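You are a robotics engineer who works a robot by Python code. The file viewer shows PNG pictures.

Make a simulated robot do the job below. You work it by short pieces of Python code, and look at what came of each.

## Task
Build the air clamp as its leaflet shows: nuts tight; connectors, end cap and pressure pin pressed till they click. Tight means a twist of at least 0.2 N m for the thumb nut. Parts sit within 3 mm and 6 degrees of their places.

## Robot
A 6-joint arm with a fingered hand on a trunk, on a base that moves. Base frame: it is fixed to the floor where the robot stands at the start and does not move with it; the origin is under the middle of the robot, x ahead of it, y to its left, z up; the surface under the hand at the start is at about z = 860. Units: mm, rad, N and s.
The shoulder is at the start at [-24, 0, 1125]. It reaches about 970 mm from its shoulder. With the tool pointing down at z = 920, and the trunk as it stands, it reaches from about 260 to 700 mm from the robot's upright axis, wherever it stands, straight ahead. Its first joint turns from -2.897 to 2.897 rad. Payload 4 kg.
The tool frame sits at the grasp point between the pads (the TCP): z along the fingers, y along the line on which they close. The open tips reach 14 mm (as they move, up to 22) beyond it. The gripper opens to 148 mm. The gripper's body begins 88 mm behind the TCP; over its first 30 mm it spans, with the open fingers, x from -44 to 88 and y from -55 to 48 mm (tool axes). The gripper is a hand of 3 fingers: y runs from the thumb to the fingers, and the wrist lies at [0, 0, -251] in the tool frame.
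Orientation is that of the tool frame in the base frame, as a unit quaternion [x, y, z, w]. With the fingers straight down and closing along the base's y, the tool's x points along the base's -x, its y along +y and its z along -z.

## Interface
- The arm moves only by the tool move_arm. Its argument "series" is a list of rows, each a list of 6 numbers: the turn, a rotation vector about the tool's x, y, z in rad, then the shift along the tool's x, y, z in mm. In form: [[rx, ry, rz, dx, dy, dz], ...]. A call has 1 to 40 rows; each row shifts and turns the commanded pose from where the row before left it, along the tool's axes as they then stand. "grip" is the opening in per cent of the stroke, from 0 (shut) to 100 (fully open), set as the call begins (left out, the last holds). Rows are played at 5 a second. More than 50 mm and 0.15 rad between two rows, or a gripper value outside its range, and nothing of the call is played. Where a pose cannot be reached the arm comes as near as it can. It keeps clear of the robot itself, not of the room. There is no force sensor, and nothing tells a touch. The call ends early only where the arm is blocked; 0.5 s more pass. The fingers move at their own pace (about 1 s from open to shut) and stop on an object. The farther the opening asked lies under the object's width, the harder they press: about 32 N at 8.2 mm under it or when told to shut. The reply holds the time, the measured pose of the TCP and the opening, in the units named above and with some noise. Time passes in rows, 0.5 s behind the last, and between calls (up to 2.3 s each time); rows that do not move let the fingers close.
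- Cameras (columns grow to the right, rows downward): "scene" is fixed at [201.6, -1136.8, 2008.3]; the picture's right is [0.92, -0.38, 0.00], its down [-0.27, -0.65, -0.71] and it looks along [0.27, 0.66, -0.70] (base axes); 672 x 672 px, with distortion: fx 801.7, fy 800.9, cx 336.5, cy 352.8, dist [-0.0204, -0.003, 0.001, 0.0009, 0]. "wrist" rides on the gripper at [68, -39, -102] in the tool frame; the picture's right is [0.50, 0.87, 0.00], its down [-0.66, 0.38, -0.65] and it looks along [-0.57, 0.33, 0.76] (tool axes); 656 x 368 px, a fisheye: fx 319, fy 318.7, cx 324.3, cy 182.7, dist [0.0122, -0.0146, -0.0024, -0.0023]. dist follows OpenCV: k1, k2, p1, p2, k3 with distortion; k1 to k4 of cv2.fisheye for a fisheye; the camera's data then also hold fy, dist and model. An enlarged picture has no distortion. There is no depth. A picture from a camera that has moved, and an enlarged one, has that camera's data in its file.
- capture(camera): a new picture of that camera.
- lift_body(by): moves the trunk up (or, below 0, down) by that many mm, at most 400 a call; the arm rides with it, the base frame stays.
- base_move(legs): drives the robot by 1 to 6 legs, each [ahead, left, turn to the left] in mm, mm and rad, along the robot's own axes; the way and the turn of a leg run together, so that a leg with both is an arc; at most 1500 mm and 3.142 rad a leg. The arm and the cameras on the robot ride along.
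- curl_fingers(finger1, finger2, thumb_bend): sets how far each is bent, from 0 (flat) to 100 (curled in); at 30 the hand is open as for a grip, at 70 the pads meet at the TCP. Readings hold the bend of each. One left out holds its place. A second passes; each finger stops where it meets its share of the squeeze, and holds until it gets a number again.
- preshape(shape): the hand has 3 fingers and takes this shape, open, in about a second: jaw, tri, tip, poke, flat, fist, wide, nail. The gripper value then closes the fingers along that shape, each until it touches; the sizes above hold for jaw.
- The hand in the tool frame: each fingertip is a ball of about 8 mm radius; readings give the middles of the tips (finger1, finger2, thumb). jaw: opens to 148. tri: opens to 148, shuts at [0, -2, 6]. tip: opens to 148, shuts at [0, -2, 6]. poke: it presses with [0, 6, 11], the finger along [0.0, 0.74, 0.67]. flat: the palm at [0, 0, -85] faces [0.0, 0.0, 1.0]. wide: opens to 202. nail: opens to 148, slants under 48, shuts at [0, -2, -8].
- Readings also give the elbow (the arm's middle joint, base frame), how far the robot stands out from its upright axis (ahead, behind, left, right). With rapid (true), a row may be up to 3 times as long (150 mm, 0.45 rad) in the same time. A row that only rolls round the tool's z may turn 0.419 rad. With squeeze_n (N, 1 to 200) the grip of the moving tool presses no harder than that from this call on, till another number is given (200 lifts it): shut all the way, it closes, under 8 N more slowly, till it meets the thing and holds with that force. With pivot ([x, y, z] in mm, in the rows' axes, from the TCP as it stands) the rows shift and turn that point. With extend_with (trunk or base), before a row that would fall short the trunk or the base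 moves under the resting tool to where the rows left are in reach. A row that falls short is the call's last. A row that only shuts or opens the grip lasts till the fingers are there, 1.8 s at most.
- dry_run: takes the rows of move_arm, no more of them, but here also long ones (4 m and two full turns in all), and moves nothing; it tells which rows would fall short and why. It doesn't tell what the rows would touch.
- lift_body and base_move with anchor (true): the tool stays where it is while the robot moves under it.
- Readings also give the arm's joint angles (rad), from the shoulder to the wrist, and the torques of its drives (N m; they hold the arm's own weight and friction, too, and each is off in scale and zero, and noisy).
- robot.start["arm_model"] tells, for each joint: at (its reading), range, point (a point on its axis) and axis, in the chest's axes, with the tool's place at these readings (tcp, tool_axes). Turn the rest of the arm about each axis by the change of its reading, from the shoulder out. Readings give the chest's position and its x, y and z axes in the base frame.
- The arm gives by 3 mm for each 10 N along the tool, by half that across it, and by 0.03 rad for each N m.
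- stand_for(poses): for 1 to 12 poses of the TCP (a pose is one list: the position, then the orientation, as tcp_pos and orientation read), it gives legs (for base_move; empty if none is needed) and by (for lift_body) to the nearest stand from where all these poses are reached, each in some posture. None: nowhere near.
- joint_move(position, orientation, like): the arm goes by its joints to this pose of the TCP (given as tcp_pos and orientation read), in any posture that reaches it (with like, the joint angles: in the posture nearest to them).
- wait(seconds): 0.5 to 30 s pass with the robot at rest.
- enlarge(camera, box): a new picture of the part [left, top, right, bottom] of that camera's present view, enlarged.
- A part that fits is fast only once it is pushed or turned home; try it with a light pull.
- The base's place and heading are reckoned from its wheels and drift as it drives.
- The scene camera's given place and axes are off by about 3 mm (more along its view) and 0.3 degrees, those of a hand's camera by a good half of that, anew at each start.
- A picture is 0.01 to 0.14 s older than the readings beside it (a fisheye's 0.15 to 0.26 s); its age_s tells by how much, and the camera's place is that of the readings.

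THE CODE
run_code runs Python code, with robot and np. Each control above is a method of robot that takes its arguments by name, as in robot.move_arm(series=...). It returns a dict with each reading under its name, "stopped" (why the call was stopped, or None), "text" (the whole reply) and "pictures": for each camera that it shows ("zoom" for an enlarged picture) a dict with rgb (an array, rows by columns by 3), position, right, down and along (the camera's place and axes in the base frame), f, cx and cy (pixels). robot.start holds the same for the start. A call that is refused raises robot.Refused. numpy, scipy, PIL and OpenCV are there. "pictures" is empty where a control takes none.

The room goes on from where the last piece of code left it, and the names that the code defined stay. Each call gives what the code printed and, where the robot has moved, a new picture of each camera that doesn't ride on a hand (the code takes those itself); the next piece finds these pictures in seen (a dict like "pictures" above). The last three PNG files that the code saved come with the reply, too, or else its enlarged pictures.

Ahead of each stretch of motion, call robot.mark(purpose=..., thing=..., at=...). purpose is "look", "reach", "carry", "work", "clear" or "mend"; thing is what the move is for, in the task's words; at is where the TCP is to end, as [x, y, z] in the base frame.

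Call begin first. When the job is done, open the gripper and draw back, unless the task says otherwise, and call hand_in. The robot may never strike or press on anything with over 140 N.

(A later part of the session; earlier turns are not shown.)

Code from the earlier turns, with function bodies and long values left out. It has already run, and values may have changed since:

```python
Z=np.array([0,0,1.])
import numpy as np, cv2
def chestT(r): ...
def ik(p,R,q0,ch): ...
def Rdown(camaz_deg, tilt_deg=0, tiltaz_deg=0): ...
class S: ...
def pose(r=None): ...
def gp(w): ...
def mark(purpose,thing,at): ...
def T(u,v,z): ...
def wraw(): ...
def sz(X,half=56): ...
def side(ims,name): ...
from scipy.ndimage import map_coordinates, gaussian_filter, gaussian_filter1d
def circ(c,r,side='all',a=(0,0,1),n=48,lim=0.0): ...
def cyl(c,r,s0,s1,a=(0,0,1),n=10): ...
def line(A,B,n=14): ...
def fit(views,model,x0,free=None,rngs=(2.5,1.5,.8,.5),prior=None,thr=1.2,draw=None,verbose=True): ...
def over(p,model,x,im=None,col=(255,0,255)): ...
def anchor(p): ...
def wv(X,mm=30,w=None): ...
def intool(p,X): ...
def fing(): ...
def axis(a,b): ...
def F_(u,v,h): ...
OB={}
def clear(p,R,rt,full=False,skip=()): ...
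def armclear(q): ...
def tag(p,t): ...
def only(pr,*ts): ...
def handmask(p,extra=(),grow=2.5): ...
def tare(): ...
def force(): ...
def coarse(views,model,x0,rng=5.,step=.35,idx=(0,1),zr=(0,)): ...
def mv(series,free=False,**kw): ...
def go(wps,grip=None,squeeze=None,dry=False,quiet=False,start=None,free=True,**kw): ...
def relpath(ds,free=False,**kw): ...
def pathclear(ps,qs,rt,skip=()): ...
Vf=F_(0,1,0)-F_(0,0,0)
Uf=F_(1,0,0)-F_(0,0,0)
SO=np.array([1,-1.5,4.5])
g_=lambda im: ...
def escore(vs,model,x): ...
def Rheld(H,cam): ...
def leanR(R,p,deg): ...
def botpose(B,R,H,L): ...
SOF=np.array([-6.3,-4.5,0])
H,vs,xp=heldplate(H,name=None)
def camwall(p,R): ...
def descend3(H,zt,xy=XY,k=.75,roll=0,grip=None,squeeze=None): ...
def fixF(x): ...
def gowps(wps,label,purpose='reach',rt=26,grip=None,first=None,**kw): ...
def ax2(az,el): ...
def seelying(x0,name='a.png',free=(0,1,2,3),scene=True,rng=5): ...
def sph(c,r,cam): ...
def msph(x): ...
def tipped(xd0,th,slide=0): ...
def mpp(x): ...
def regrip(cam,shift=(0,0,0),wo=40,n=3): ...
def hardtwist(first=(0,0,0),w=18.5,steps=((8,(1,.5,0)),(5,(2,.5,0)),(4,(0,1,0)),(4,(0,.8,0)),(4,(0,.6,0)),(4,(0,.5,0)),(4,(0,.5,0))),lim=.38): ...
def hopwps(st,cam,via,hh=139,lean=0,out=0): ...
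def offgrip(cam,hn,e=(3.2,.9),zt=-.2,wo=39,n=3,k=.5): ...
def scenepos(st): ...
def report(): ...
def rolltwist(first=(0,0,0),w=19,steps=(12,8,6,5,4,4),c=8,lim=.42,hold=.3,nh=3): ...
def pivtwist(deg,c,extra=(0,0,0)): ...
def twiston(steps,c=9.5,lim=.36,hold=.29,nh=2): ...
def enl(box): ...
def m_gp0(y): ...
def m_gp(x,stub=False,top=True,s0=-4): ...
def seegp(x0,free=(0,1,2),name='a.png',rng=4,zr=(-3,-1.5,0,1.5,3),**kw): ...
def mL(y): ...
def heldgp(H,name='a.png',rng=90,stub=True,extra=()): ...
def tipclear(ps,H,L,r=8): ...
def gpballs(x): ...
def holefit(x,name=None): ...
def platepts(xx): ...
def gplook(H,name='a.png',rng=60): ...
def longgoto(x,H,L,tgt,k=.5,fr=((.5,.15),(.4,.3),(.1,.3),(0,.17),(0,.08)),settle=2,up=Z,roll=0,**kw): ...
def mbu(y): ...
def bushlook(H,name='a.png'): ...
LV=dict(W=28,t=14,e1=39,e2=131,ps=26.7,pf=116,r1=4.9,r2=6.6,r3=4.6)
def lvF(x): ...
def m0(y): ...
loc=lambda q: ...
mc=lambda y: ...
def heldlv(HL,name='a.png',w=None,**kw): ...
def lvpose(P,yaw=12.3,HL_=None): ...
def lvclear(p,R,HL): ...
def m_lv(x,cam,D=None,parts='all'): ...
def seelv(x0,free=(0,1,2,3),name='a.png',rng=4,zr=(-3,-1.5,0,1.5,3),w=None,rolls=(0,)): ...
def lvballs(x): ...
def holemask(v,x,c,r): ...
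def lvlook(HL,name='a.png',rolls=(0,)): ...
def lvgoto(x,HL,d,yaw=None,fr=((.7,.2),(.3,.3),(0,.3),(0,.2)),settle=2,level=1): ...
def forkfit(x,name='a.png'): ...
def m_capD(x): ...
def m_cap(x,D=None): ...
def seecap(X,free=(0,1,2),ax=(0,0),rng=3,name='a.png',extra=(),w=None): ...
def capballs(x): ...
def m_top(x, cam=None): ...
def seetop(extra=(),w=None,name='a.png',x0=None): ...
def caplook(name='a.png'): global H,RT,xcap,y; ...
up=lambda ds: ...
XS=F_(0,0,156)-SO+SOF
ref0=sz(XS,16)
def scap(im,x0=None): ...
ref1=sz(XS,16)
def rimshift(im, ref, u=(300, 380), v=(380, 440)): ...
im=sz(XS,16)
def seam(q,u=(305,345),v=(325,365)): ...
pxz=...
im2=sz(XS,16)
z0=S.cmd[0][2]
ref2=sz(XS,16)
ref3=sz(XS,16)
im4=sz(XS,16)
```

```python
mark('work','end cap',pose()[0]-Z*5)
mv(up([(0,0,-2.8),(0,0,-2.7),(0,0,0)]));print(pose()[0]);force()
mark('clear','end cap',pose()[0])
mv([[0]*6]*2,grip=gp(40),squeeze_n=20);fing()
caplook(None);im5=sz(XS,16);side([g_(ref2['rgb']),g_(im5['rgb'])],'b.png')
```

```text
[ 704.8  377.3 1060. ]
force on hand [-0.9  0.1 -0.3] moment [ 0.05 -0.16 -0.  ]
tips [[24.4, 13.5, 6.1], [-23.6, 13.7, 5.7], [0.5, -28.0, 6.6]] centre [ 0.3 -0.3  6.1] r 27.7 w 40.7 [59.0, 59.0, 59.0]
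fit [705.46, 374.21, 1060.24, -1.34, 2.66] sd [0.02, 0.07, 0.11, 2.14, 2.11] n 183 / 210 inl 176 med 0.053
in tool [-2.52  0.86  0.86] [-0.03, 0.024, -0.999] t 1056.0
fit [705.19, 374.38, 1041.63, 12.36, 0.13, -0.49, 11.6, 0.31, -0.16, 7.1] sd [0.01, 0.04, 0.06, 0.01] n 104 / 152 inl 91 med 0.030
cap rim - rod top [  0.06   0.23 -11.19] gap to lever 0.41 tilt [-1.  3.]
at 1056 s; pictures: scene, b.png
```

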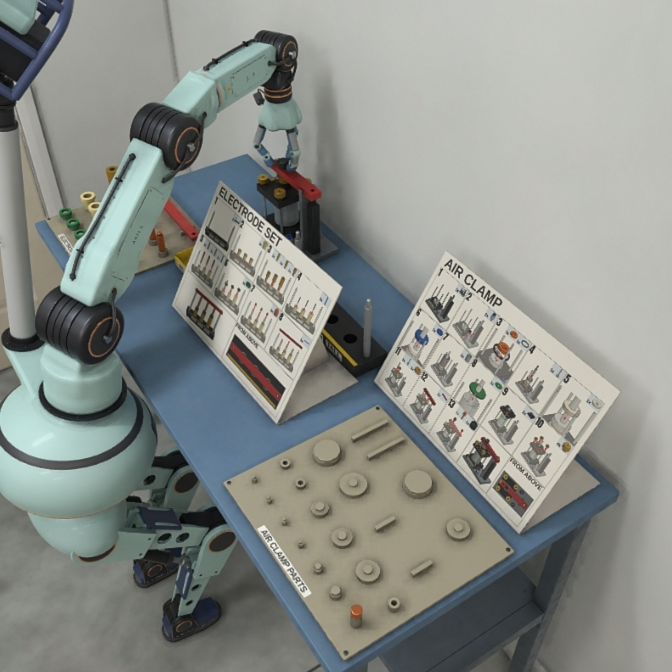

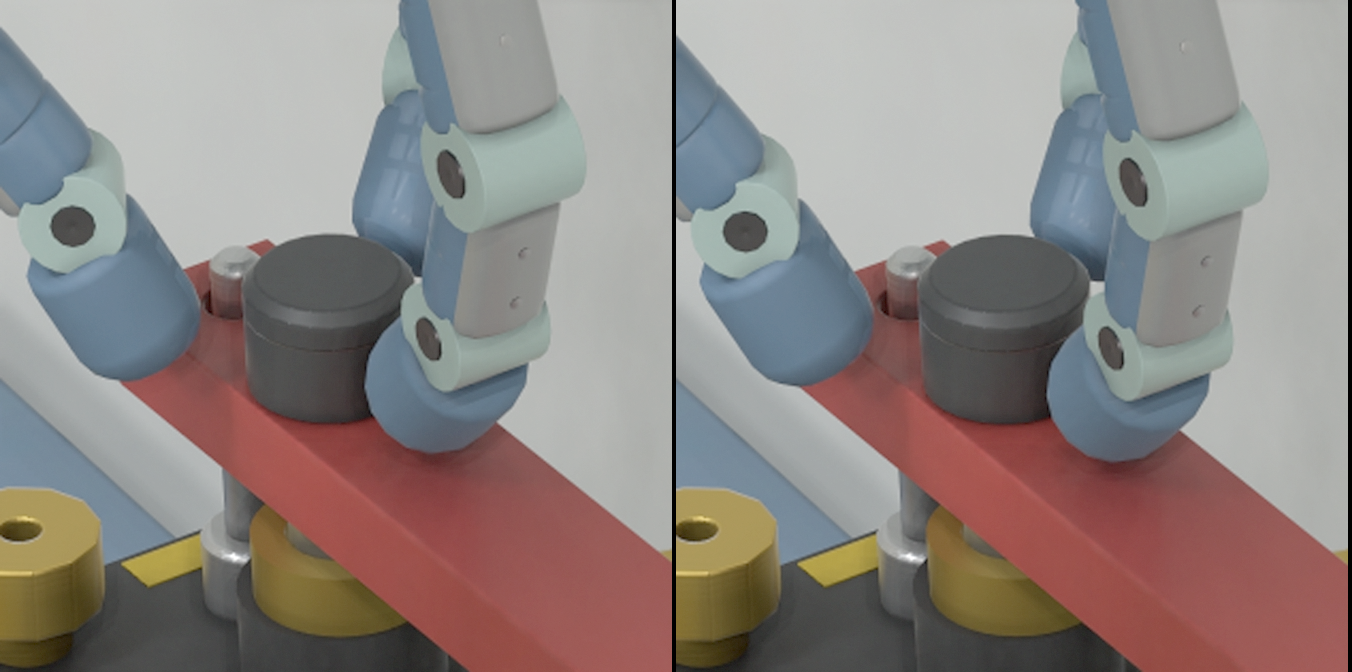

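```python
OB['cap']=np.array([(7*np.cos(t),7*np.sin(t),h,6) for t in np.arange(0,6.28,.5) for h in (152,159)]+[(0,0,159,6)])
zp=sz(np.array([448,-620,892.])-SO,22)
def m_pps(x):
    c=x[:3];return [circ(c,x[3],'all',n=50),circ(c-Z*x[5],x[4],'far',n=40,lim=.1),circ(c-Z*x[6],x[4],'near',n=40,lim=.1),cyl(c,x[4],-x[6]+1,-3,n=8),circ(np.r_[c[:2],866.2-SO[2]],x[7],'near',n=40,lim=.1),cyl(np.r_[c[:2],866.2-SO[2]],x[7],2,14,n=8)]
x0=np.r_[np.array([448,-620,910.])-SO,7.6,9,1.4,14,9]
x1=coarse([zp],m_pps,x0,rng=4,step=.4,zr=(-4,-2,0,2,4));xs=fit([zp],m_pps,x1,rngs=(2,1.5,1,.6,.4));print(xs[:3]+SO)
side([over(zp,m_pps,xs),zp['rgb']],'a.png')
PP=xs[:3]+SO;ch=chestT(S.r)
for le in (0,2,4,6,8):
    R=leanR(Rdown(160),PP,le);o=[]
    for dz in (0,40,60):
        q,e=ik(PP+Z*dz,R,np.array([1.13,.99,0,.59,.17,1.44,-1.5]),ch);o.append((round(float(q[3]),2),round(float(e),1)))
    print(le,o)
```

```text
fit [449.31, -617.06, 905.91, 8.48, 8.86, 0.85, 13.25, 8.87] sd [0.02, 0.04, 0.1, 0.02, 0.02, 0.09, 0.08, 0.03] n 129 / 142 inl 112 med 0.044
[ 450.31 -618.56  910.41]
0 [(0.27, 0.0), (0.21, 5.2), (0.21, 8.4)]
2 [(0.53, 0.0), (0.27, 0.0), (0.21, 3.0)]
4 [(0.65, 0.0), (0.52, 0.0), (0.41, 0.0)]
6 [(0.75, 0.0), (0.65, 0.0), (0.58, 0.0)]
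8 [(0.84, 0.0), (0.75, 0.0), (0.69, 0.0)]
at 1056 s; pictures: a.png
```

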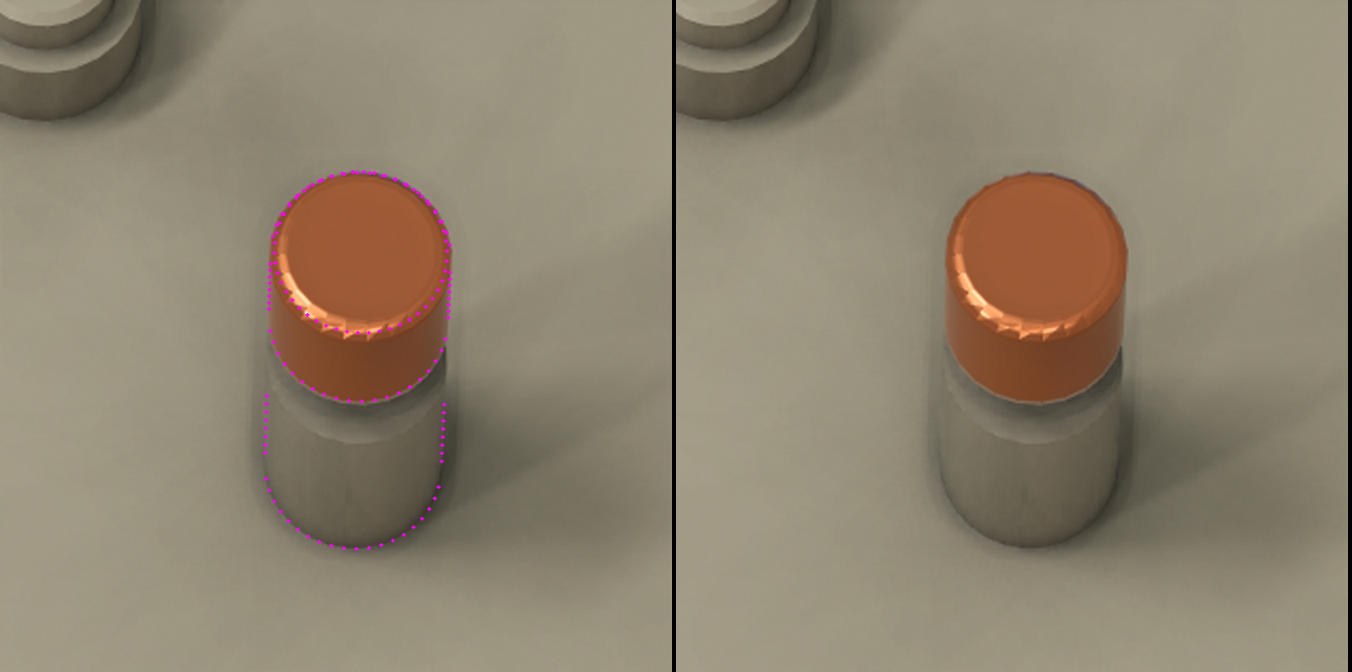

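```python
PP=np.array([448.6,-619.5,910.4]);Rg=leanR(Rdown(160),PP,5);hov=PP-Rg[:,2]*36
p_,R_=S.cmd
wps=[(p_+Z*36,R_),(p_+Z*62-Uf*45-Vf*35,Rdown(106)),(T(610,60,1182),Rdown(120)),(T(548,-320,1184),Rdown(145)),(T(385,-590,1050),leanR(Rdown(158),PP,6)),(hov-Rg[:,2]*45,Rg),(hov,Rg)]
ps,qs=go(wps,dry=True,step=44,acc=12,blend=20);pathclear(ps,qs,27.7);print([(round(float(q[3]),2),armclear(q)) for q in qs]);print([np.round(p[0]).tolist() for p in ps[:5]],[round(clear(a,b,27.7),1) for a,b in ps[:6]])
```

```text
ik err 0.0 margins [1.44, 1.07, 0.53, 2.67, 0.36, 1.05] end [1.42, 0.99, 0.0, 0.65, 0.19, 1.4, -1.95] rows 30
every row is in reach
min clear (5.2, 'cap', 'f2') at row 0 of 30 | leaflet 43.5 at 10
[(0.88, 109.0), (0.83, 111.4), (0.77, 117.8), (0.92, 147.0), (1.08, 118.7), (1.21, 86.9), (1.31, 66.3), (1.39, 50.1), (1.45, 45.5), (1.49, 44.0), (1.51, 43.5), (1.51, 44.7), (1.5, 47.3), (1.47, 46.6), (1.43, 44.7), (1.37, 44.6), (1.29, 47.0), (1.23, 54.0), (1.25, 75.7), (1.27, 103.5), (1.27, 132.8), (1.25, 164.2), (1.22, 196.6), (1.17, 229.7), (1.11, 237.9), (1.02, 237.9), (0.89, 237.9), (0.7, 237.9), (0.57, 237.9), (0.62, 237.5), (0.65, 236.2)]
[[706.0, 376.0, 1060.0], [706.0, 376.0, 1072.0], [703.0, 373.0, 1093.0], [685.0, 351.0, 1111.0], [662.0, 318.0, 1127.0]] [5.2, 9.7, 23.3, 37.1, 63.1, 97.8]
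at 1056 s; pictures: scene
```

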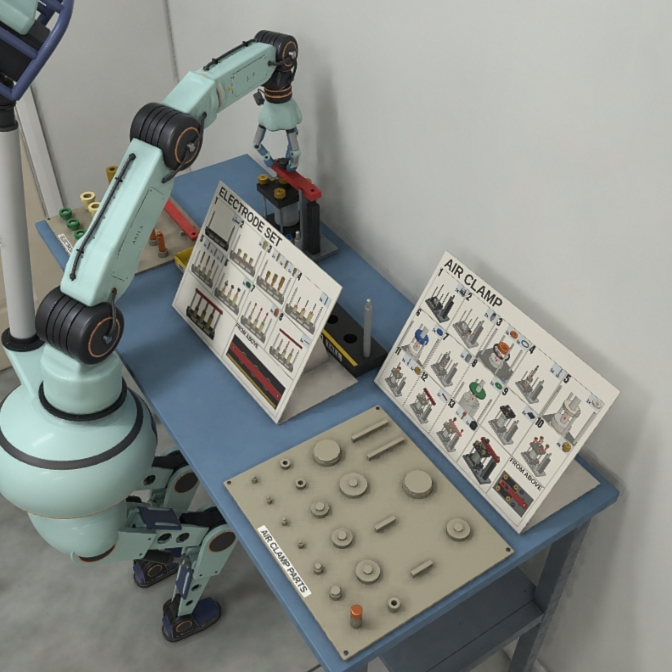

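```python
gowps(wps,'pressure pin',rt=27.7,step=44,acc=12,blend=20);fing()
pv=wv(PP-Z*10,mm=24);side([pv['rgb'],sz(PP-SO+Z*12,40)],'a.png')
```

```text
ik err 0.0 margins [1.44, 1.07, 0.53, 2.67, 0.36, 1.05] end [1.42, 0.99, 0.0, 0.65, 0.19, 1.4, -1.95] rows 30
every row is in reach
min clear (5.2, 'cap', 'f2') at row 0 of 30 | leaflet 43.5 at 10
at [ 447.6 -616.   946. ] err [ 0.2  0.6 -0.3] rot err [1.0, -3.0, -6.0] cmd err [ 0.1  0.1 -0.1] w 40.8 t 1062.5
tips [[24.4, 13.5, 6.1], [-23.6, 13.7, 5.7], [0.5, -28.0, 6.6]] centre [ 0.3 -0.3  6.1] r 27.7 w 40.8 [59.0, 59.0, 59.0]
at 1063 s; pictures: scene, a.png
```

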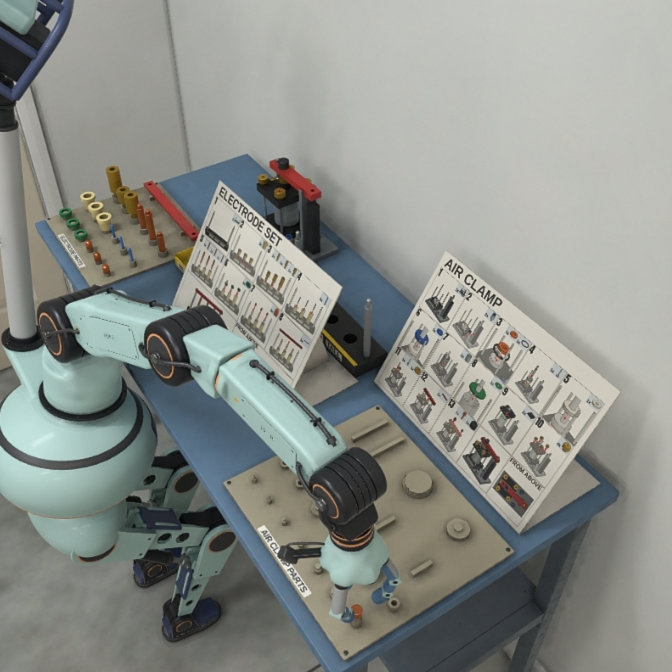

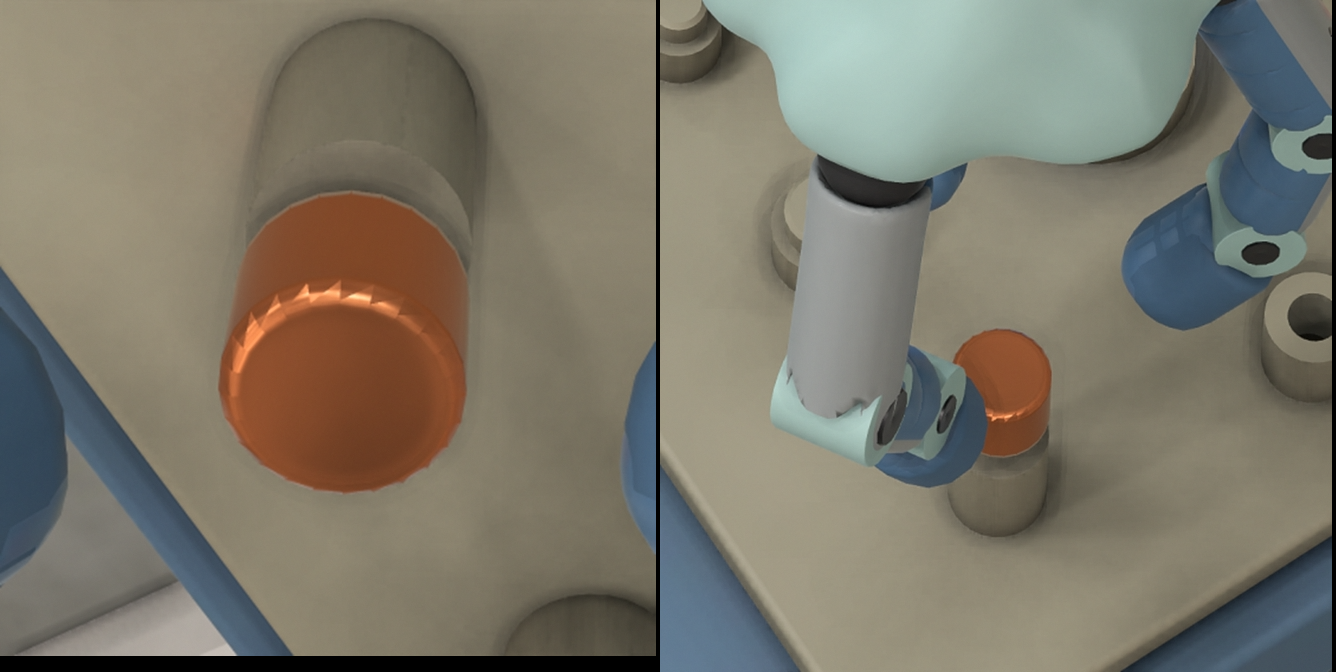

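```python
PD=dict(R=8.95,c=1.3,Lh=14.,L=44.,rs=3.95)
def m_pp(x,D=None):
    D=D or PD;c=x[:3];a=axis(x[3],x[4])
    return [circ(c-a*D['c'],D['R'],'far',a,n=70,lim=-.05),circ(c-a*D['Lh'],D['R'],'near',a,n=70,lim=.1),cyl(c,D['R'],-D['Lh']+1,-D['c']-1,a,n=10)]
def m_ppD(x): return m_pp(x,dict(R=x[5],c=1.3,Lh=x[6]))+[circ(np.r_[x[:2],x[7]],x[8],'near',n=50,lim=.2),circ(np.r_[x[:2],x[9]],x[8],'near',n=50,lim=.3)]
x0=coarse([pv],m_pp,np.r_[PP,0,0],rng=4,step=.3,zr=(-3,-1.5,0,1.5,3))
xd=fit([pv],m_ppD,np.r_[x0,8.95,14,866.2,8.95,888],free=(0,1,2,6,7,8,9),rngs=(2,1.5,1,.6,.4,.3))
print(intool(pv,xd[:3]));side([over(pv,m_ppD,xd)],'a.png')
```

```text
fit [448.83, -619.01, 908.35, 0.0, 0.0, 8.95, 13.49, 864.14, 8.99, 886.24] sd [0.09, 0.04, 0.14, 0.06, 0.23, 0.03, 0.2] n 129 / 140 inl 128 med 0.027
[ 0.07  0.16 37.68]
at 1063 s; pictures: a.png
```

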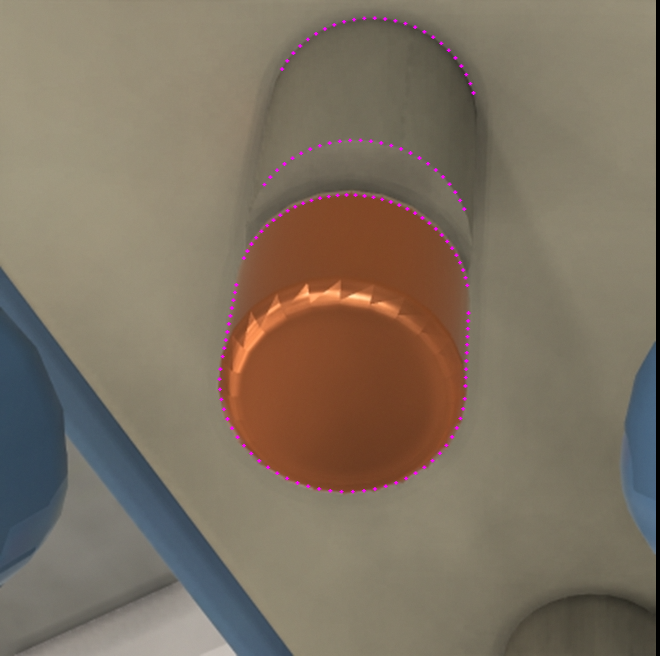

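```python
PD.update(R=8.86,Lh=13.4)
def seepp(X,free=(0,1,2),ax=(0,0),rng=3,name='a.png',extra=(),w=None):
    pv=handmask(wv(X-Z*8,mm=18,w=w),extra,grow=-1.5)
    x=coarse([pv],m_pp,np.r_[X,ax],rng=rng,step=.3,zr=(-3,-1.5,0,1.5,3));x=fit([pv],m_pp,x,free=free,rngs=(1,.6,.4,.3))
    H=(intool(pv,x[:3]),pv['Rt'].T@axis(x[3],x[4]));print('in tool',H[0],H[1].round(3).tolist(),'t',S.r['time'])
    if name: side([over(pv,m_pp,x)],name)
    return H,pv,x
H,pv,x=seepp(xd[:3],name=None)
xy=np.array([-1.3,.6])+H[1][:2]*5   # the axis passes the grip centre 5 mm under the top
print(xy)
mark('reach','pressure pin',x[:3]+Z*1.5)
descend3(H,1.6,xy=xy,k=.6,grip=gp(32));print(pose()[0],(pose()[0]-S.cmd[0]).round(1))
H,pv,x=seepp(x[:3]);fing()
```

```text
fit [448.0, -618.55, 909.9, 0.0, 0.0] sd [0.05, 0.02, 0.09] n 90 / 90 inl 90 med 0.030
in tool [ 0.82 -0.23 36.08] [-0.084, -0.027, -0.996] t 1063.0
[-1.72  0.47]
[ 446.5 -616.   911. ] [ 0.   1.5 -0.5]
fit [447.51, -617.38, 910.73, 0.0, 0.0] sd [0.15, 0.07, 0.23] n 83 / 90 inl 73 med 0.058
in tool [-1.68 -0.11  0.41] [-0.084, -0.026, -0.996] t 1064.4
tips [[19.9, 12.2, 5.7], [-21.4, 12.0, 6.0], [0.4, -24.8, 6.1]] centre [-0.7 -0.6  5.9] r 24.2 w 31.8 [62.0, 61.0, 61.0]
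at 1064 s; pictures: scene, a.png
```

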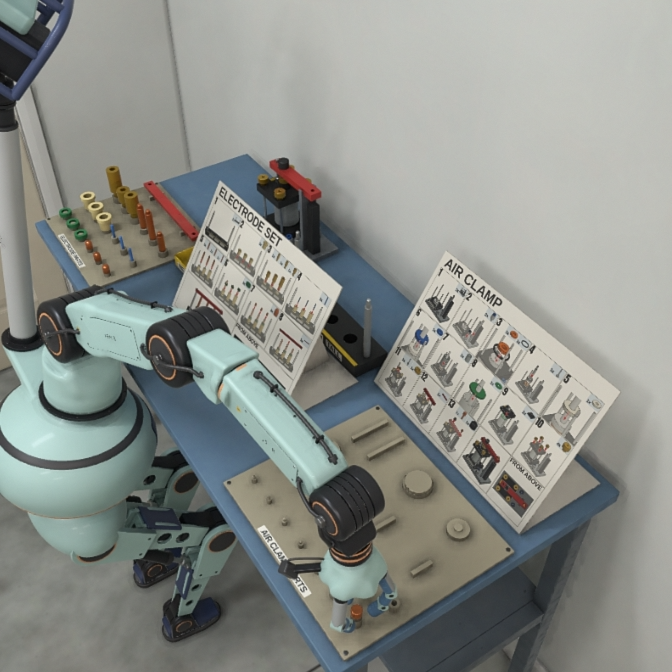

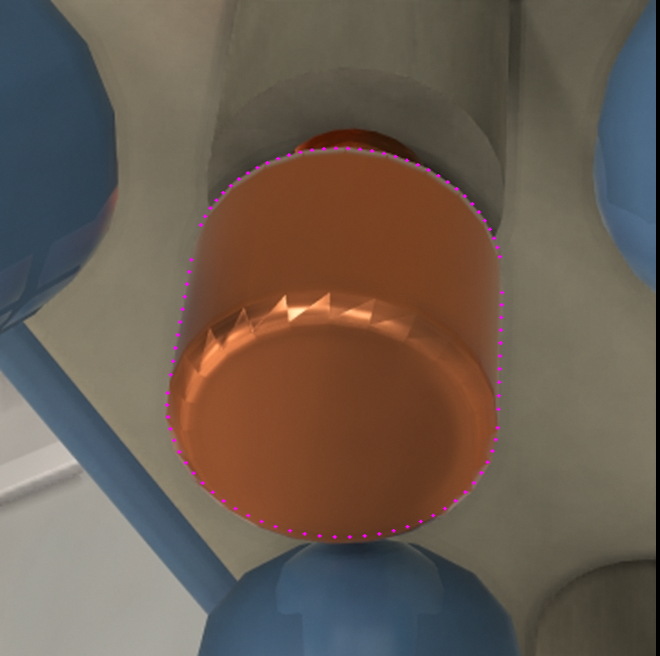

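```python
tare();mark('reach','pressure pin',pose()[0])
mv([[0]*6]*3,grip=gp(11),squeeze_n=9);fing();force()
H,pv,x=seepp(x[:3],name=None);side([over(pv,m_pp,x),sz(PP-SO,30)],'a.png')
p_,R_=S.cmd;Lp=44.
for cam in (150,160,170):
    R=Rheld(H,cam);p,_=botpose(F_(0,-117.8,146.4-30+5),R,H,Lp);print(cam,clear(p,R,15,True)[:3],round(camwall(p,R)))
Rt=Rheld(H,162);pt,_=botpose(F_(0,-117.8,146.4+18),Rt,H,Lp);print(pt)
wps=[(p_+Z*50,R_),(T(392,-595,1055),leanR(Rdown(160),PP,6)),(T(552,-335,1208),Rdown(161)),(T(625,20,1206),Rdown(162)),(pt+Z*40-Uf*38-Vf*15,Rt),(pt,Rt)]
ps,qs=go(wps,dry=True,step=44,acc=12,blend=20);pathclear(ps,qs,15);print([(round(float(q[3]),2),armclear(q)) for q in qs])
print(tipclear(ps,H,Lp,4))
```

```text
tips [[14.0, 8.1, 4.8], [-12.3, 7.0, 5.8], [0.4, -14.7, 4.9]] centre [1.2 0.3 5.2] r 15.0 w 15.7 [66.0, 67.0, 66.0]
force on hand [-0.3 -0.4 -0.6] moment [ 0.   -0.04 -0.08]
fit [447.19, -615.52, 911.55, 0.0, 0.0] sd [0.25, 0.11, 0.37] n 34 / 90 inl 33 med 0.057
in tool [-0.06  1.02 -0.78] [-0.084, -0.026, -0.996] t 1065.8
150 [(2.0, 'lever', 'f1'), (4.1, 'lever', 'f2'), (4.4, 'lever', 'th')] 151
160 [(1.9, 'lever', 'f1'), (4.1, 'lever', 'th'), (4.2, 'lever', 'f2')] 165
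170 [(2.1, 'lever', 'f1'), (3.7, 'lever', 'th'), (4.4, 'lever', 'f2')] 176
[ 730.63  258.86 1101.15]
ik err 0.0 margins [1.44, 1.07, 0.61, 2.67, 0.28, 1.04] end [-0.27, 0.42, 0.0, 0.97, -0.14, 1.57, -0.29] rows 28
every row is in reach
min clear (44.9, 'lever', 'f1') at row 28 of 28 | leaflet 67.8 at 19
[(0.73, 233.3), (0.7, 234.6), (0.64, 236.4), (0.69, 237.9), (0.84, 237.9), (0.93, 237.9), (1.01, 237.9), (1.07, 237.9), (1.12, 224.2), (1.15, 193.8), (1.16, 164.2), (1.15, 136.4), (1.13, 109.6), (1.1, 86.7), (1.09, 75.3), (1.18, 70.1), (1.26, 68.6), (1.31, 68.6), (1.35, 68.6), (1.37, 67.8), (1.37, 68.5), (1.36, 70.8), (1.33, 73.5), (1.27, 78.7), (1.2, 96.4), (1.1, 116.8), (1.03, 131.3), (0.99, 135.3), (0.97, 137.5)]
[([324, -690], 868, (99, '')), ([324, -690], 880, (99, '')), ([324, -689], 903, (99, '')), ([334, -676], 931, (99, '')), ([354, -648], 959, (99, '')), ([374, -621], 986, (99, '')), ([394, -592], 1012, (99, '')), ([415, -559], 1032, (99, '')), ([435, -525], 1052, (99, '')), ([456, -491], 1072, (99, '')), ([476, -457], 1091, (99, '')), ([496, -423], 1111, (99, '')), ([517, -389], 1131, (99, '')), ([537, -355], 1150, (99, '')), ([554, -319], 1164, (99, '')), ([563, -276], 1164, (99, '')), ([572, -233], 1164, (99, '')), ([581, -190], 1164, (99, '')), ([590, -147], 1163, (99, '')), ([599, -104], 1163, (99, '')), ([607, -61], 1163, (99, '')), ([616, -18], 1163, (99, '')), ([628, 23], 1160, (99, '')), ([657, 48], 1143, (99, '')), ([688, 71], 1123, (99, '')), ([719, 94], 1104, (71.8, 'lever')), ([743, 108], 1083, (41.3, 'lever')), ([759, 115], 1066, (22.4, 'lever')), ([767, 118], 1057, (14.1, 'lever'))]
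at 1066 s; pictures: scene, a.png
```

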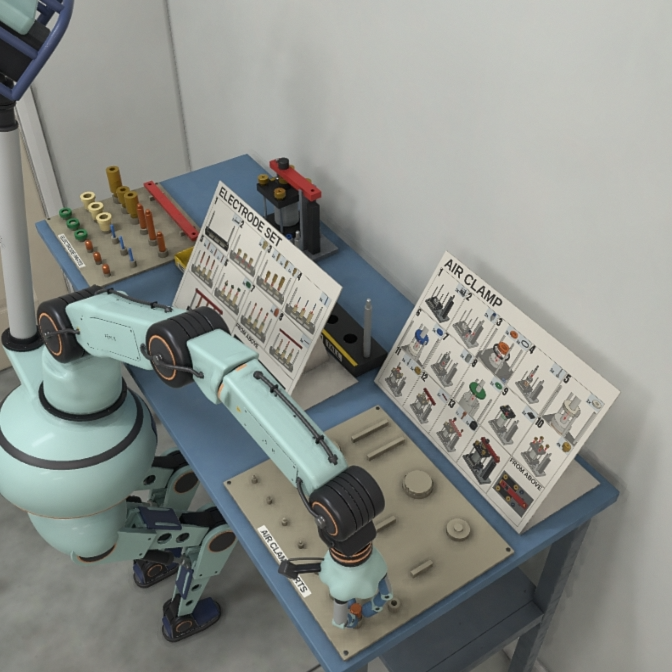

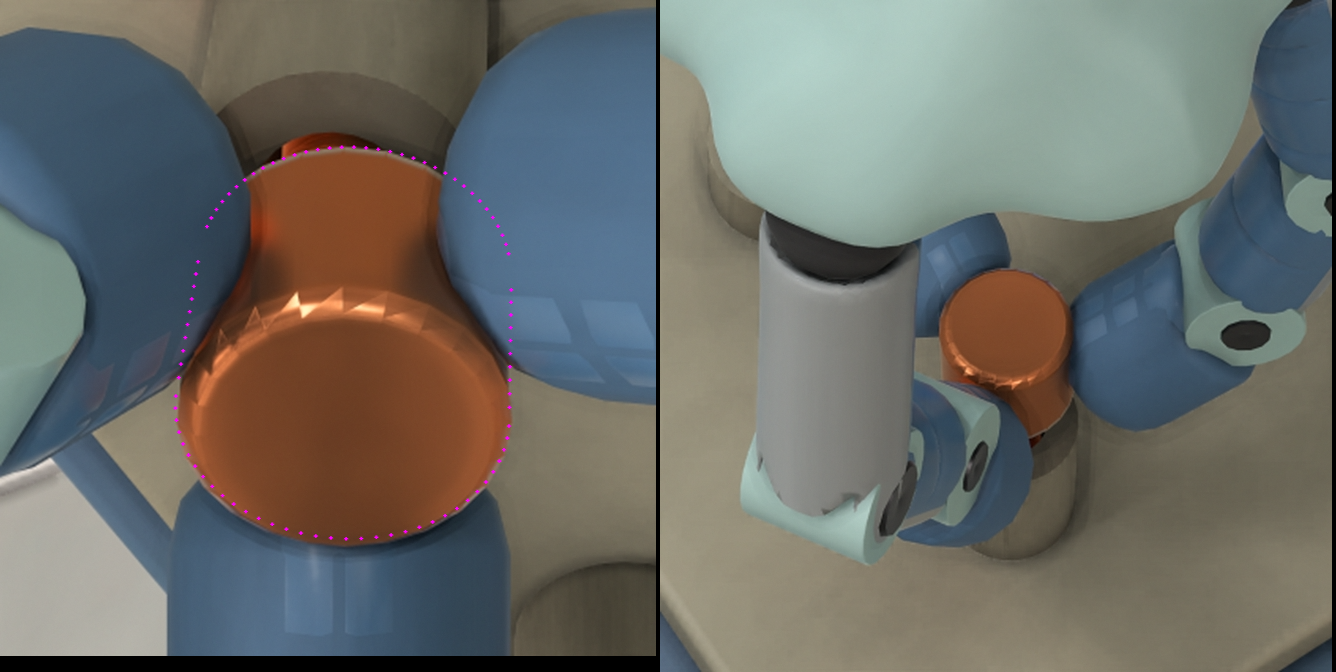

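```python
wps[0]=(p_+Z*58,R_)
gowps(wps,'pressure pin','carry',rt=15,step=44,acc=10,blend=18);fing()
p0_,R0_=pose();Xp=p0_+R0_@(H[0]-H[1]*22)
side([wv(Xp,mm=26),wv(F_(0,-112,146),mm=30),sz(F_(0,-117.8,175)-SO+SOF,24)],'a.png')
```

```text
ik err 0.0 margins [1.44, 1.07, 0.57, 2.67, 0.28, 1.04] end [-0.27, 0.42, 0.0, 0.97, -0.14, 1.57, -0.29] rows 29
every row is in reach
min clear (44.9, 'lever', 'f1') at row 29 of 29 | leaflet 67.9 at 20
at [ 729.5  259.2 1099.8] err [-1.1  0.3 -1.3] rot err [-3.0, -1.0, -2.0] cmd err [ 0.   0.1 -0.2] w 15.8 t 1072.1
tips [[14.0, 8.1, 4.8], [-12.0, 8.2, 5.0], [0.0, -13.3, 4.7]] centre [1.  1.3 4.8] r 14.7 w 15.8 [66.0, 67.0, 66.0]
at 1073 s; pictures: scene, a.png
```

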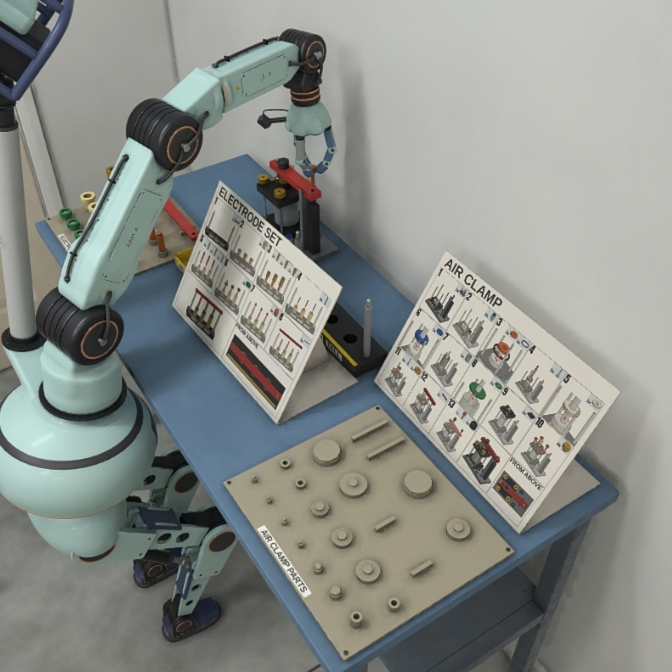

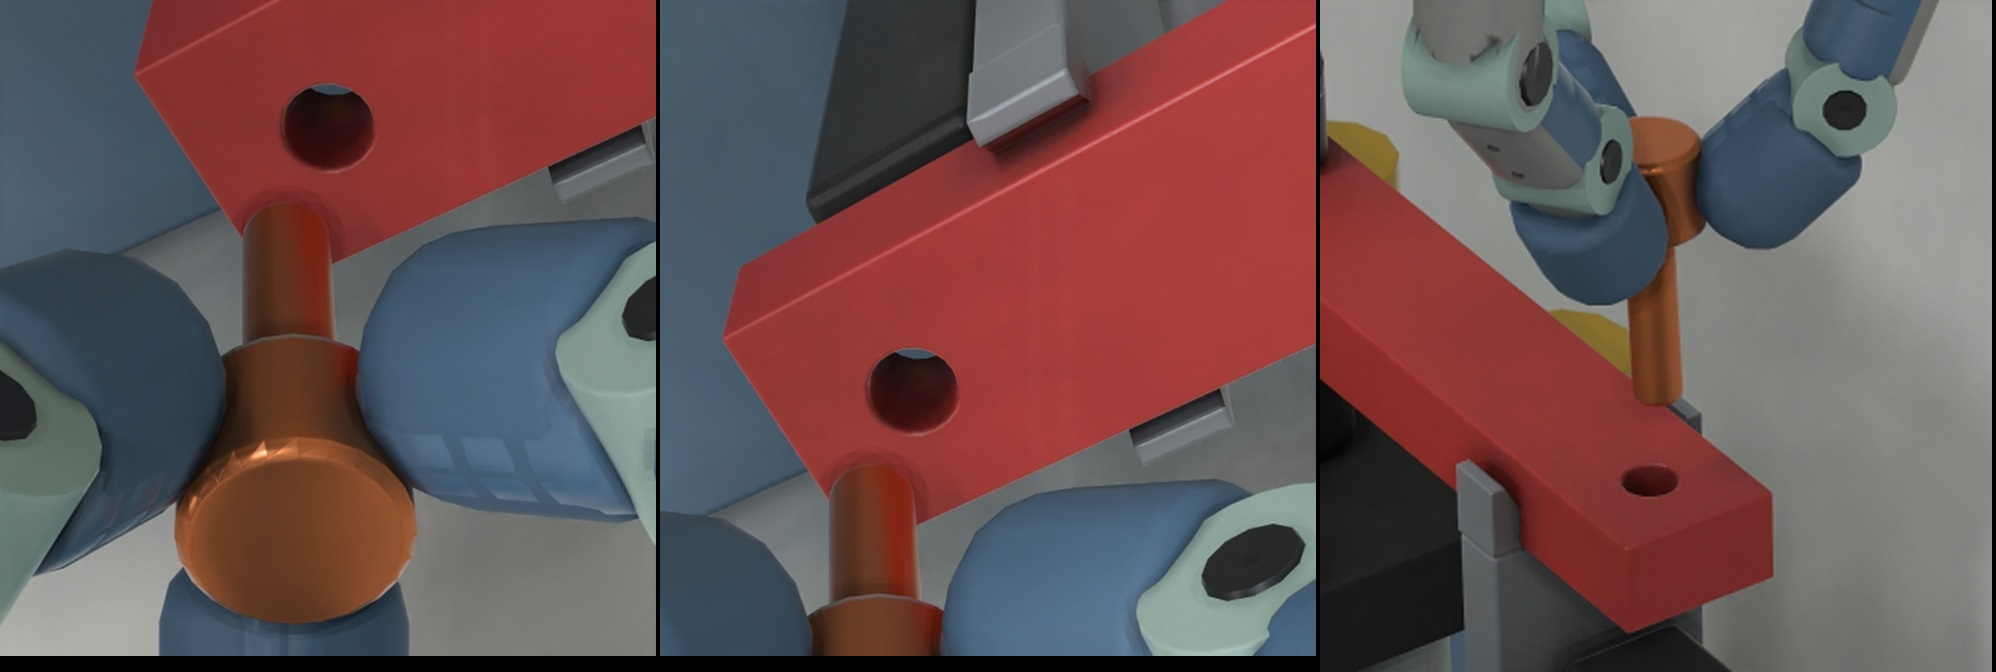

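```python
PD.update(rs=3.93,L=44.,ct=1.2)
def m_pin(x,off=0,L=None,t=None):
    c=x[:3]+off;a=axis(x[3],x[4]);L=L or PD['L']
    o=[circ(c-a*PD['c'],PD['R'],'far',a,n=70,lim=-.05),circ(c-a*PD['Lh'],PD['R'],'near',a,n=70,lim=.1),cyl(c,PD['R'],-PD['Lh']+1,-PD['c']-1,a,n=10)]
    o+=[cyl(c,PD['rs'],-L+2.5,-29 if t=='w' else -27,a,n=16),circ(c-a*(L-PD['ct']),PD['rs'],'near',a,n=30,lim=.3)]
    return o
def m_hole(h,off=0,t='w'):
    G,a=fixF(np.r_[h[:3]+off,h[3],0,0]);w=LV['W']/2;e=-(LV['e2']-LV['pf'])
    o=[circ(G(0,0,-.15),4.55,'all',n=40)]
    if t=='w': o+=[line(G(w,e+2,-.3),G(w,12,-.3),20),line(G(-w+2,e,-.3),G(w-2,e,-.3),20),line(G(-w,e+2,-15.4),G(-w,12,-15.4),20)]
    else: o+=[line(G(w,e+2,-.3),G(w,12,-.3),20),line(G(w,e,-14),G(w,e,-2),12),line(G(-w+2,e,-15.4),G(w-2,e,-15.4),20)]
    return o
def fingermask_scene(im,off):
    p_,R_=pose();F=np.array(S.r['fingertips']);m=np.zeros(im['rgb'].shape[:2],np.uint8)
    r,g,b=[im['rgb'][...,i].astype(int) for i in range(3)]
    m=((b>r+8)|((g>r+8)&(b>r))).astype(np.uint8);m=cv2.dilate(cv2.morphologyEx(m,cv2.MORPH_OPEN,np.ones((3,3))),np.ones((11,11)))
    im['mask']=m>0;return im
def pinlook(name='a.png',freeL=False,rng=60,stem=True):
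    global H,xp,hole,soff
    w=wraw();w_=anchor(dict(w));a_=w_['Rt']@H[1];x0=np.r_[w_['tcp']+w_['Rt']@H[0],a_[0]/a_[2]*1000,a_[1]/a_[2]*1000]
    vp=handmask(tag(wv(x0[:3]-a_*20,mm=22,w=w),'wp'),grow=-1.5)
    mp=lambda x:m_pin(x,t='w');best=None;piv=x0[:3]-a_*6
    for dx in np.arange(-rng,rng+1,15):
        for dy in np.arange(-rng,rng+1,15):
            t=x0[3:5]+[dx,dy];y_=coarse([vp],mp,np.r_[piv+axis(*t)*6,t],rng=1.5,step=.5,zr=(-1,0,1));s=escore([vp],mp,y_)
            if best is None or s>best[0]: best=(s,y_)
    x1=fit([vp],mp,best[1],rngs=(1,.6,.4,.3),verbose=False)
    pb=[(x1[:3]-axis(*x1[3:5])*s,9.5 if s<12 else 4.8) for s in range(4,43,2)]
    vh=handmask(tag(wv(hole[:3],mm=24,w=w),'wh'),pb,grow=0)
    h1=coarse([vh],m_hole,hole,rng=3,step=.3,zr=(-3,-2,-1,0,1,2,3));h1=fit([vh],m_hole,h1,rngs=(1,.6,.4,.3),prior=lambda h:[(h[3]-12.36)*2],verbose=False)
    print('wrist: tip-hole',(x1[:3]-axis(*x1[3:5])*PD['L']-h1[:3]).round(2),'tilt',x1[3:5].round(0))
    sc=fingermask_scene(tag(sz(hole[:3]+Z*max(8,(x1[2]-h1[2])/2-5)+soff,22),'s'),soff)
    o=coarse([sc],lambda o:m_hole(h1,o[:3],'s'),soff,rng=4,step=.3)
    ray_=h1[:3]-sc['position'];ray_/=np.linalg.norm(ray_)
    def mj(z):
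        L=z[12];return [only(q,'wp') for q in m_pin(z[:5],0,L,'w')]+[only(q,'wh') for q in m_hole(z[5:9])]+[only(q,'s') for q in m_pin(z[:5],z[9:12],L,'s')[1:]+m_hole(z[5:9],z[9:12],'s')]
    z0=np.r_[x1,h1,o,PD['L']]
    z=fit([vp,vh,sc],mj,z0,free=range(13 if freeL else 12),rngs=(2,1.5,1,.6,.4,.3),prior=lambda z:[(z[8]-12.36)*2,((z[9:12]-soff)@ray_)*1.])
    xp,hole,soff=z[:5].copy(),z[5:9].copy(),z[9:12].copy();PD['L']=z[12]
    H=(intool(vp,xp[:3]),vp['Rt'].T@axis(*xp[3:5]));print('in tool',H[0],H[1].round(3),'joint: tip-hole',(xp[:3]-axis(*xp[3:5])*PD['L']-hole[:3]).round(2),'tilt',xp[3:5].round(0),'head gap %.2f'%(xp[2]-14-hole[2]))
    if name: side([over(v,mj,z) for v in (vp,vh,sc)],name)
hole=np.r_[F_(0,-117.8,146.4),12.36];soff=-SO+SOF
pinlook(freeL=True,rng=90)
```

```text
wrist: tip-hole [-0.15 -3.09 18.47] tilt [-26.  85.]
fit [731.48, 261.04, 1100.19, -39.73, 90.09, 732.31, 260.6, 1038.84, 12.36, -8.58, -2.25, -4.12, 45.15] sd [0.11, 0.06, 0.16, 1.75, 1.44, 0.08, 0.05, 0.16, 0.04, 0.07, 0.12, 0.13, 0.1] n 304 / 431 inl 272 med 0.054
in tool [ 0.19  2.46 -0.57] [ 0.01  0.   -1.  ] joint: tip-hole [ 0.96 -3.62 16.42] tilt [-40.  90.] head gap 47.35
at 1073 s; pictures: a.png
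```

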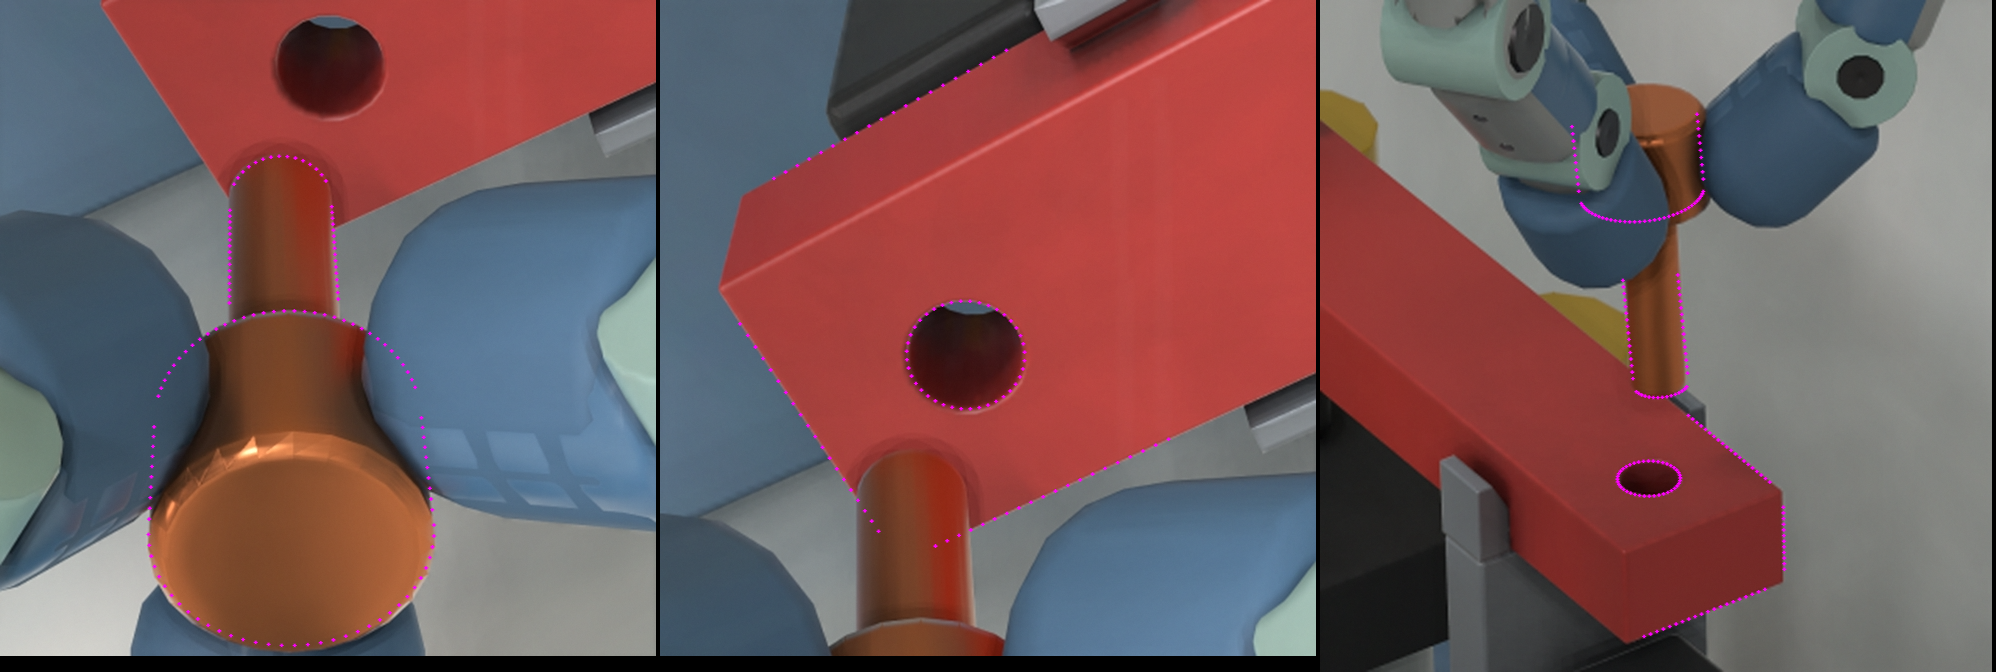

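```python
mark('carry','pressure pin',np.r_[hole[:2],hole[2]+3+PD['L']])
longgoto(xp,H,PD['L'],hole[:3]+Z*3,k=.4,fr=((.45,.15),(.4,.3),(.15,.3),(0,.25)))
pinlook(rng=30)
```

```text
at [730.9, 258.3, 1086.6] t 1073.8 err [-0.2 -0.4 -0.5]
wrist: tip-hole [0.03 0.16 4.45] tilt [3. 2.]
fit [732.45, 260.1, 1087.43, 1.63, -0.15, 731.43, 260.18, 1039.26, 12.37, -7.86, -2.47, -4.05, 45.15] sd [0.17, 0.06, 0.26, 2.48, 1.78, 0.11, 0.06, 0.26, 0.06, 0.09, 0.18, 0.19] n 269 / 431 inl 228 med 0.070
in tool [ 0.3   2.36 -0.82] [ 0.01  0.   -1.  ] joint: tip-hole [ 0.94 -0.07  3.03] tilt [ 2. -0.] head gap 34.18
at 1074 s; pictures: scene, a.png
```

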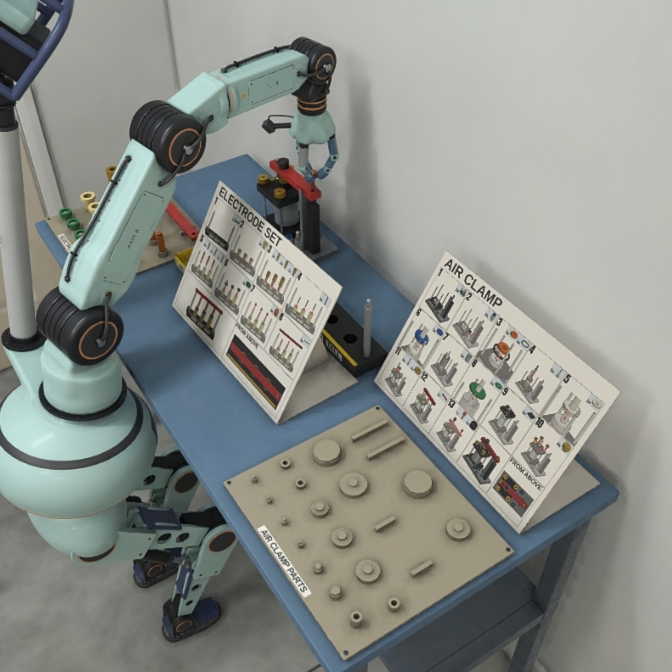

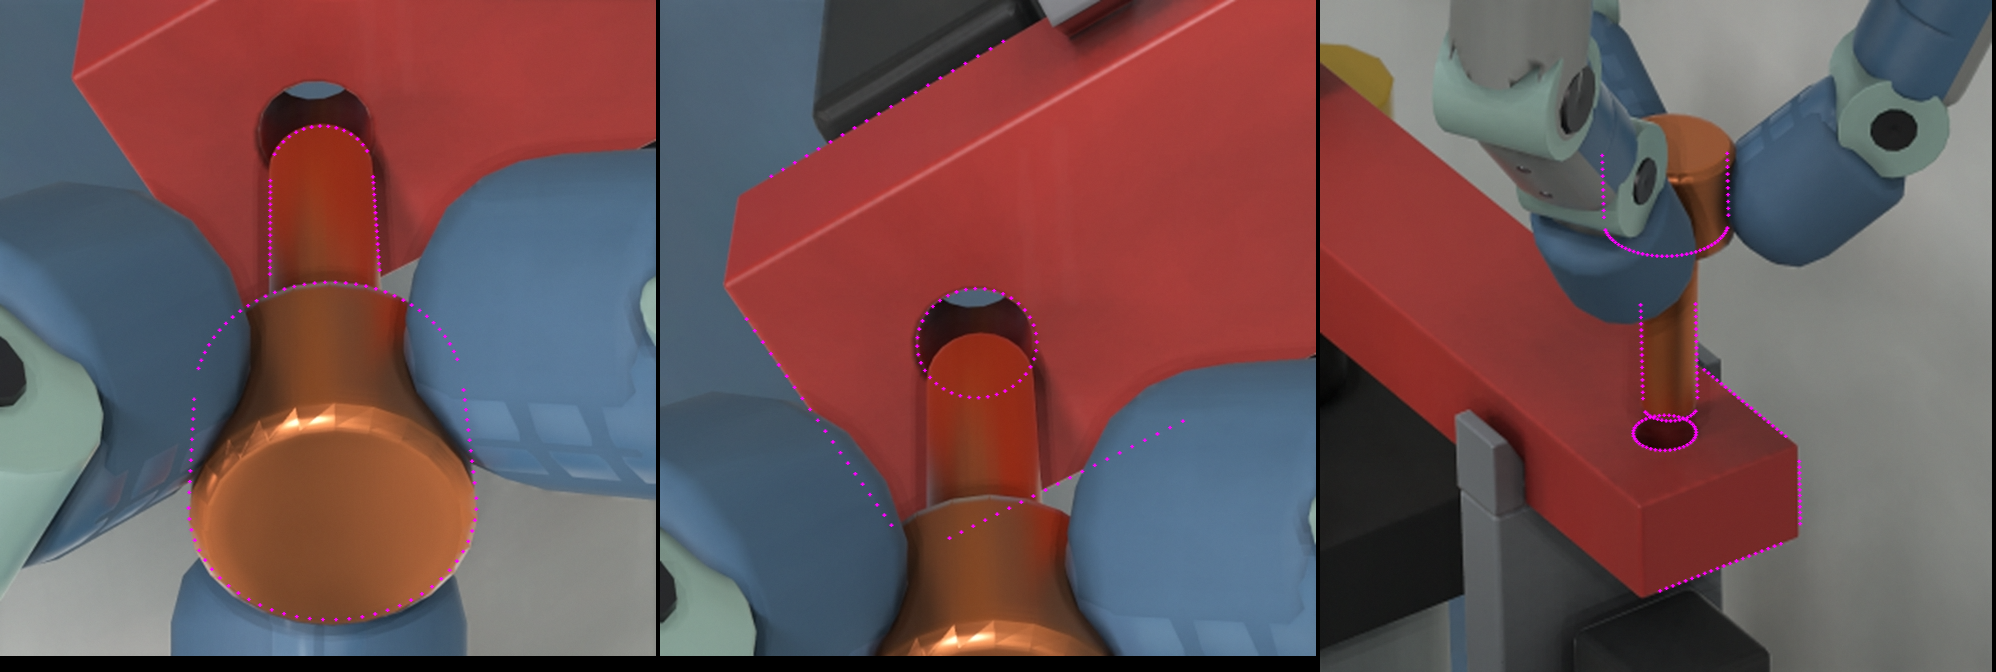

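```python
tare();mark('work','pressure pin',pose()[0]+[-.7,0,-27.5])
relpath([(-.6,-.1,-1.5),(-.2,0,-2.5),(0,0,-3),(0,0,-3.5),(0,0,0),(0,0,0)]);Fv=force();fing()
pinlook(rng=30)
```

```text
at [729.1, 260.5, 1075.6] w 16.2 t 1075.5
force on hand [-0.5 -0.4  0.4] moment [-0.02 -0.13 -0.01]
tips [[13.8, 8.9, 4.7], [-12.0, 8.2, 5.0], [0.0, -13.3, 4.7]] centre [1.1 1.4 4.8] r 14.7 w 16.2 [66.0, 67.0, 66.0]
wrist: tip-hole [-1.57  1.2  -6.32] tilt [32. 17.]
fit [730.38, 262.65, 1077.29, -1.6, 26.28, 730.78, 263.04, 1037.17, 12.36, -6.35, -2.82, -3.72, 45.15] sd [0.13, 0.04, 0.19, 1.82, 0.89, 0.09, 0.07, 0.21, 0.03, 0.06, 0.13, 0.15] n 190 / 431 inl 176 med 0.037
in tool [ 0.74  2.4  -1.68] [ 0.03  0.02 -1.  ] joint: tip-hole [-0.33 -1.58 -5.01] tilt [-2. 26.] head gap 26.12
at 1075 s; pictures: scene, a.png
```

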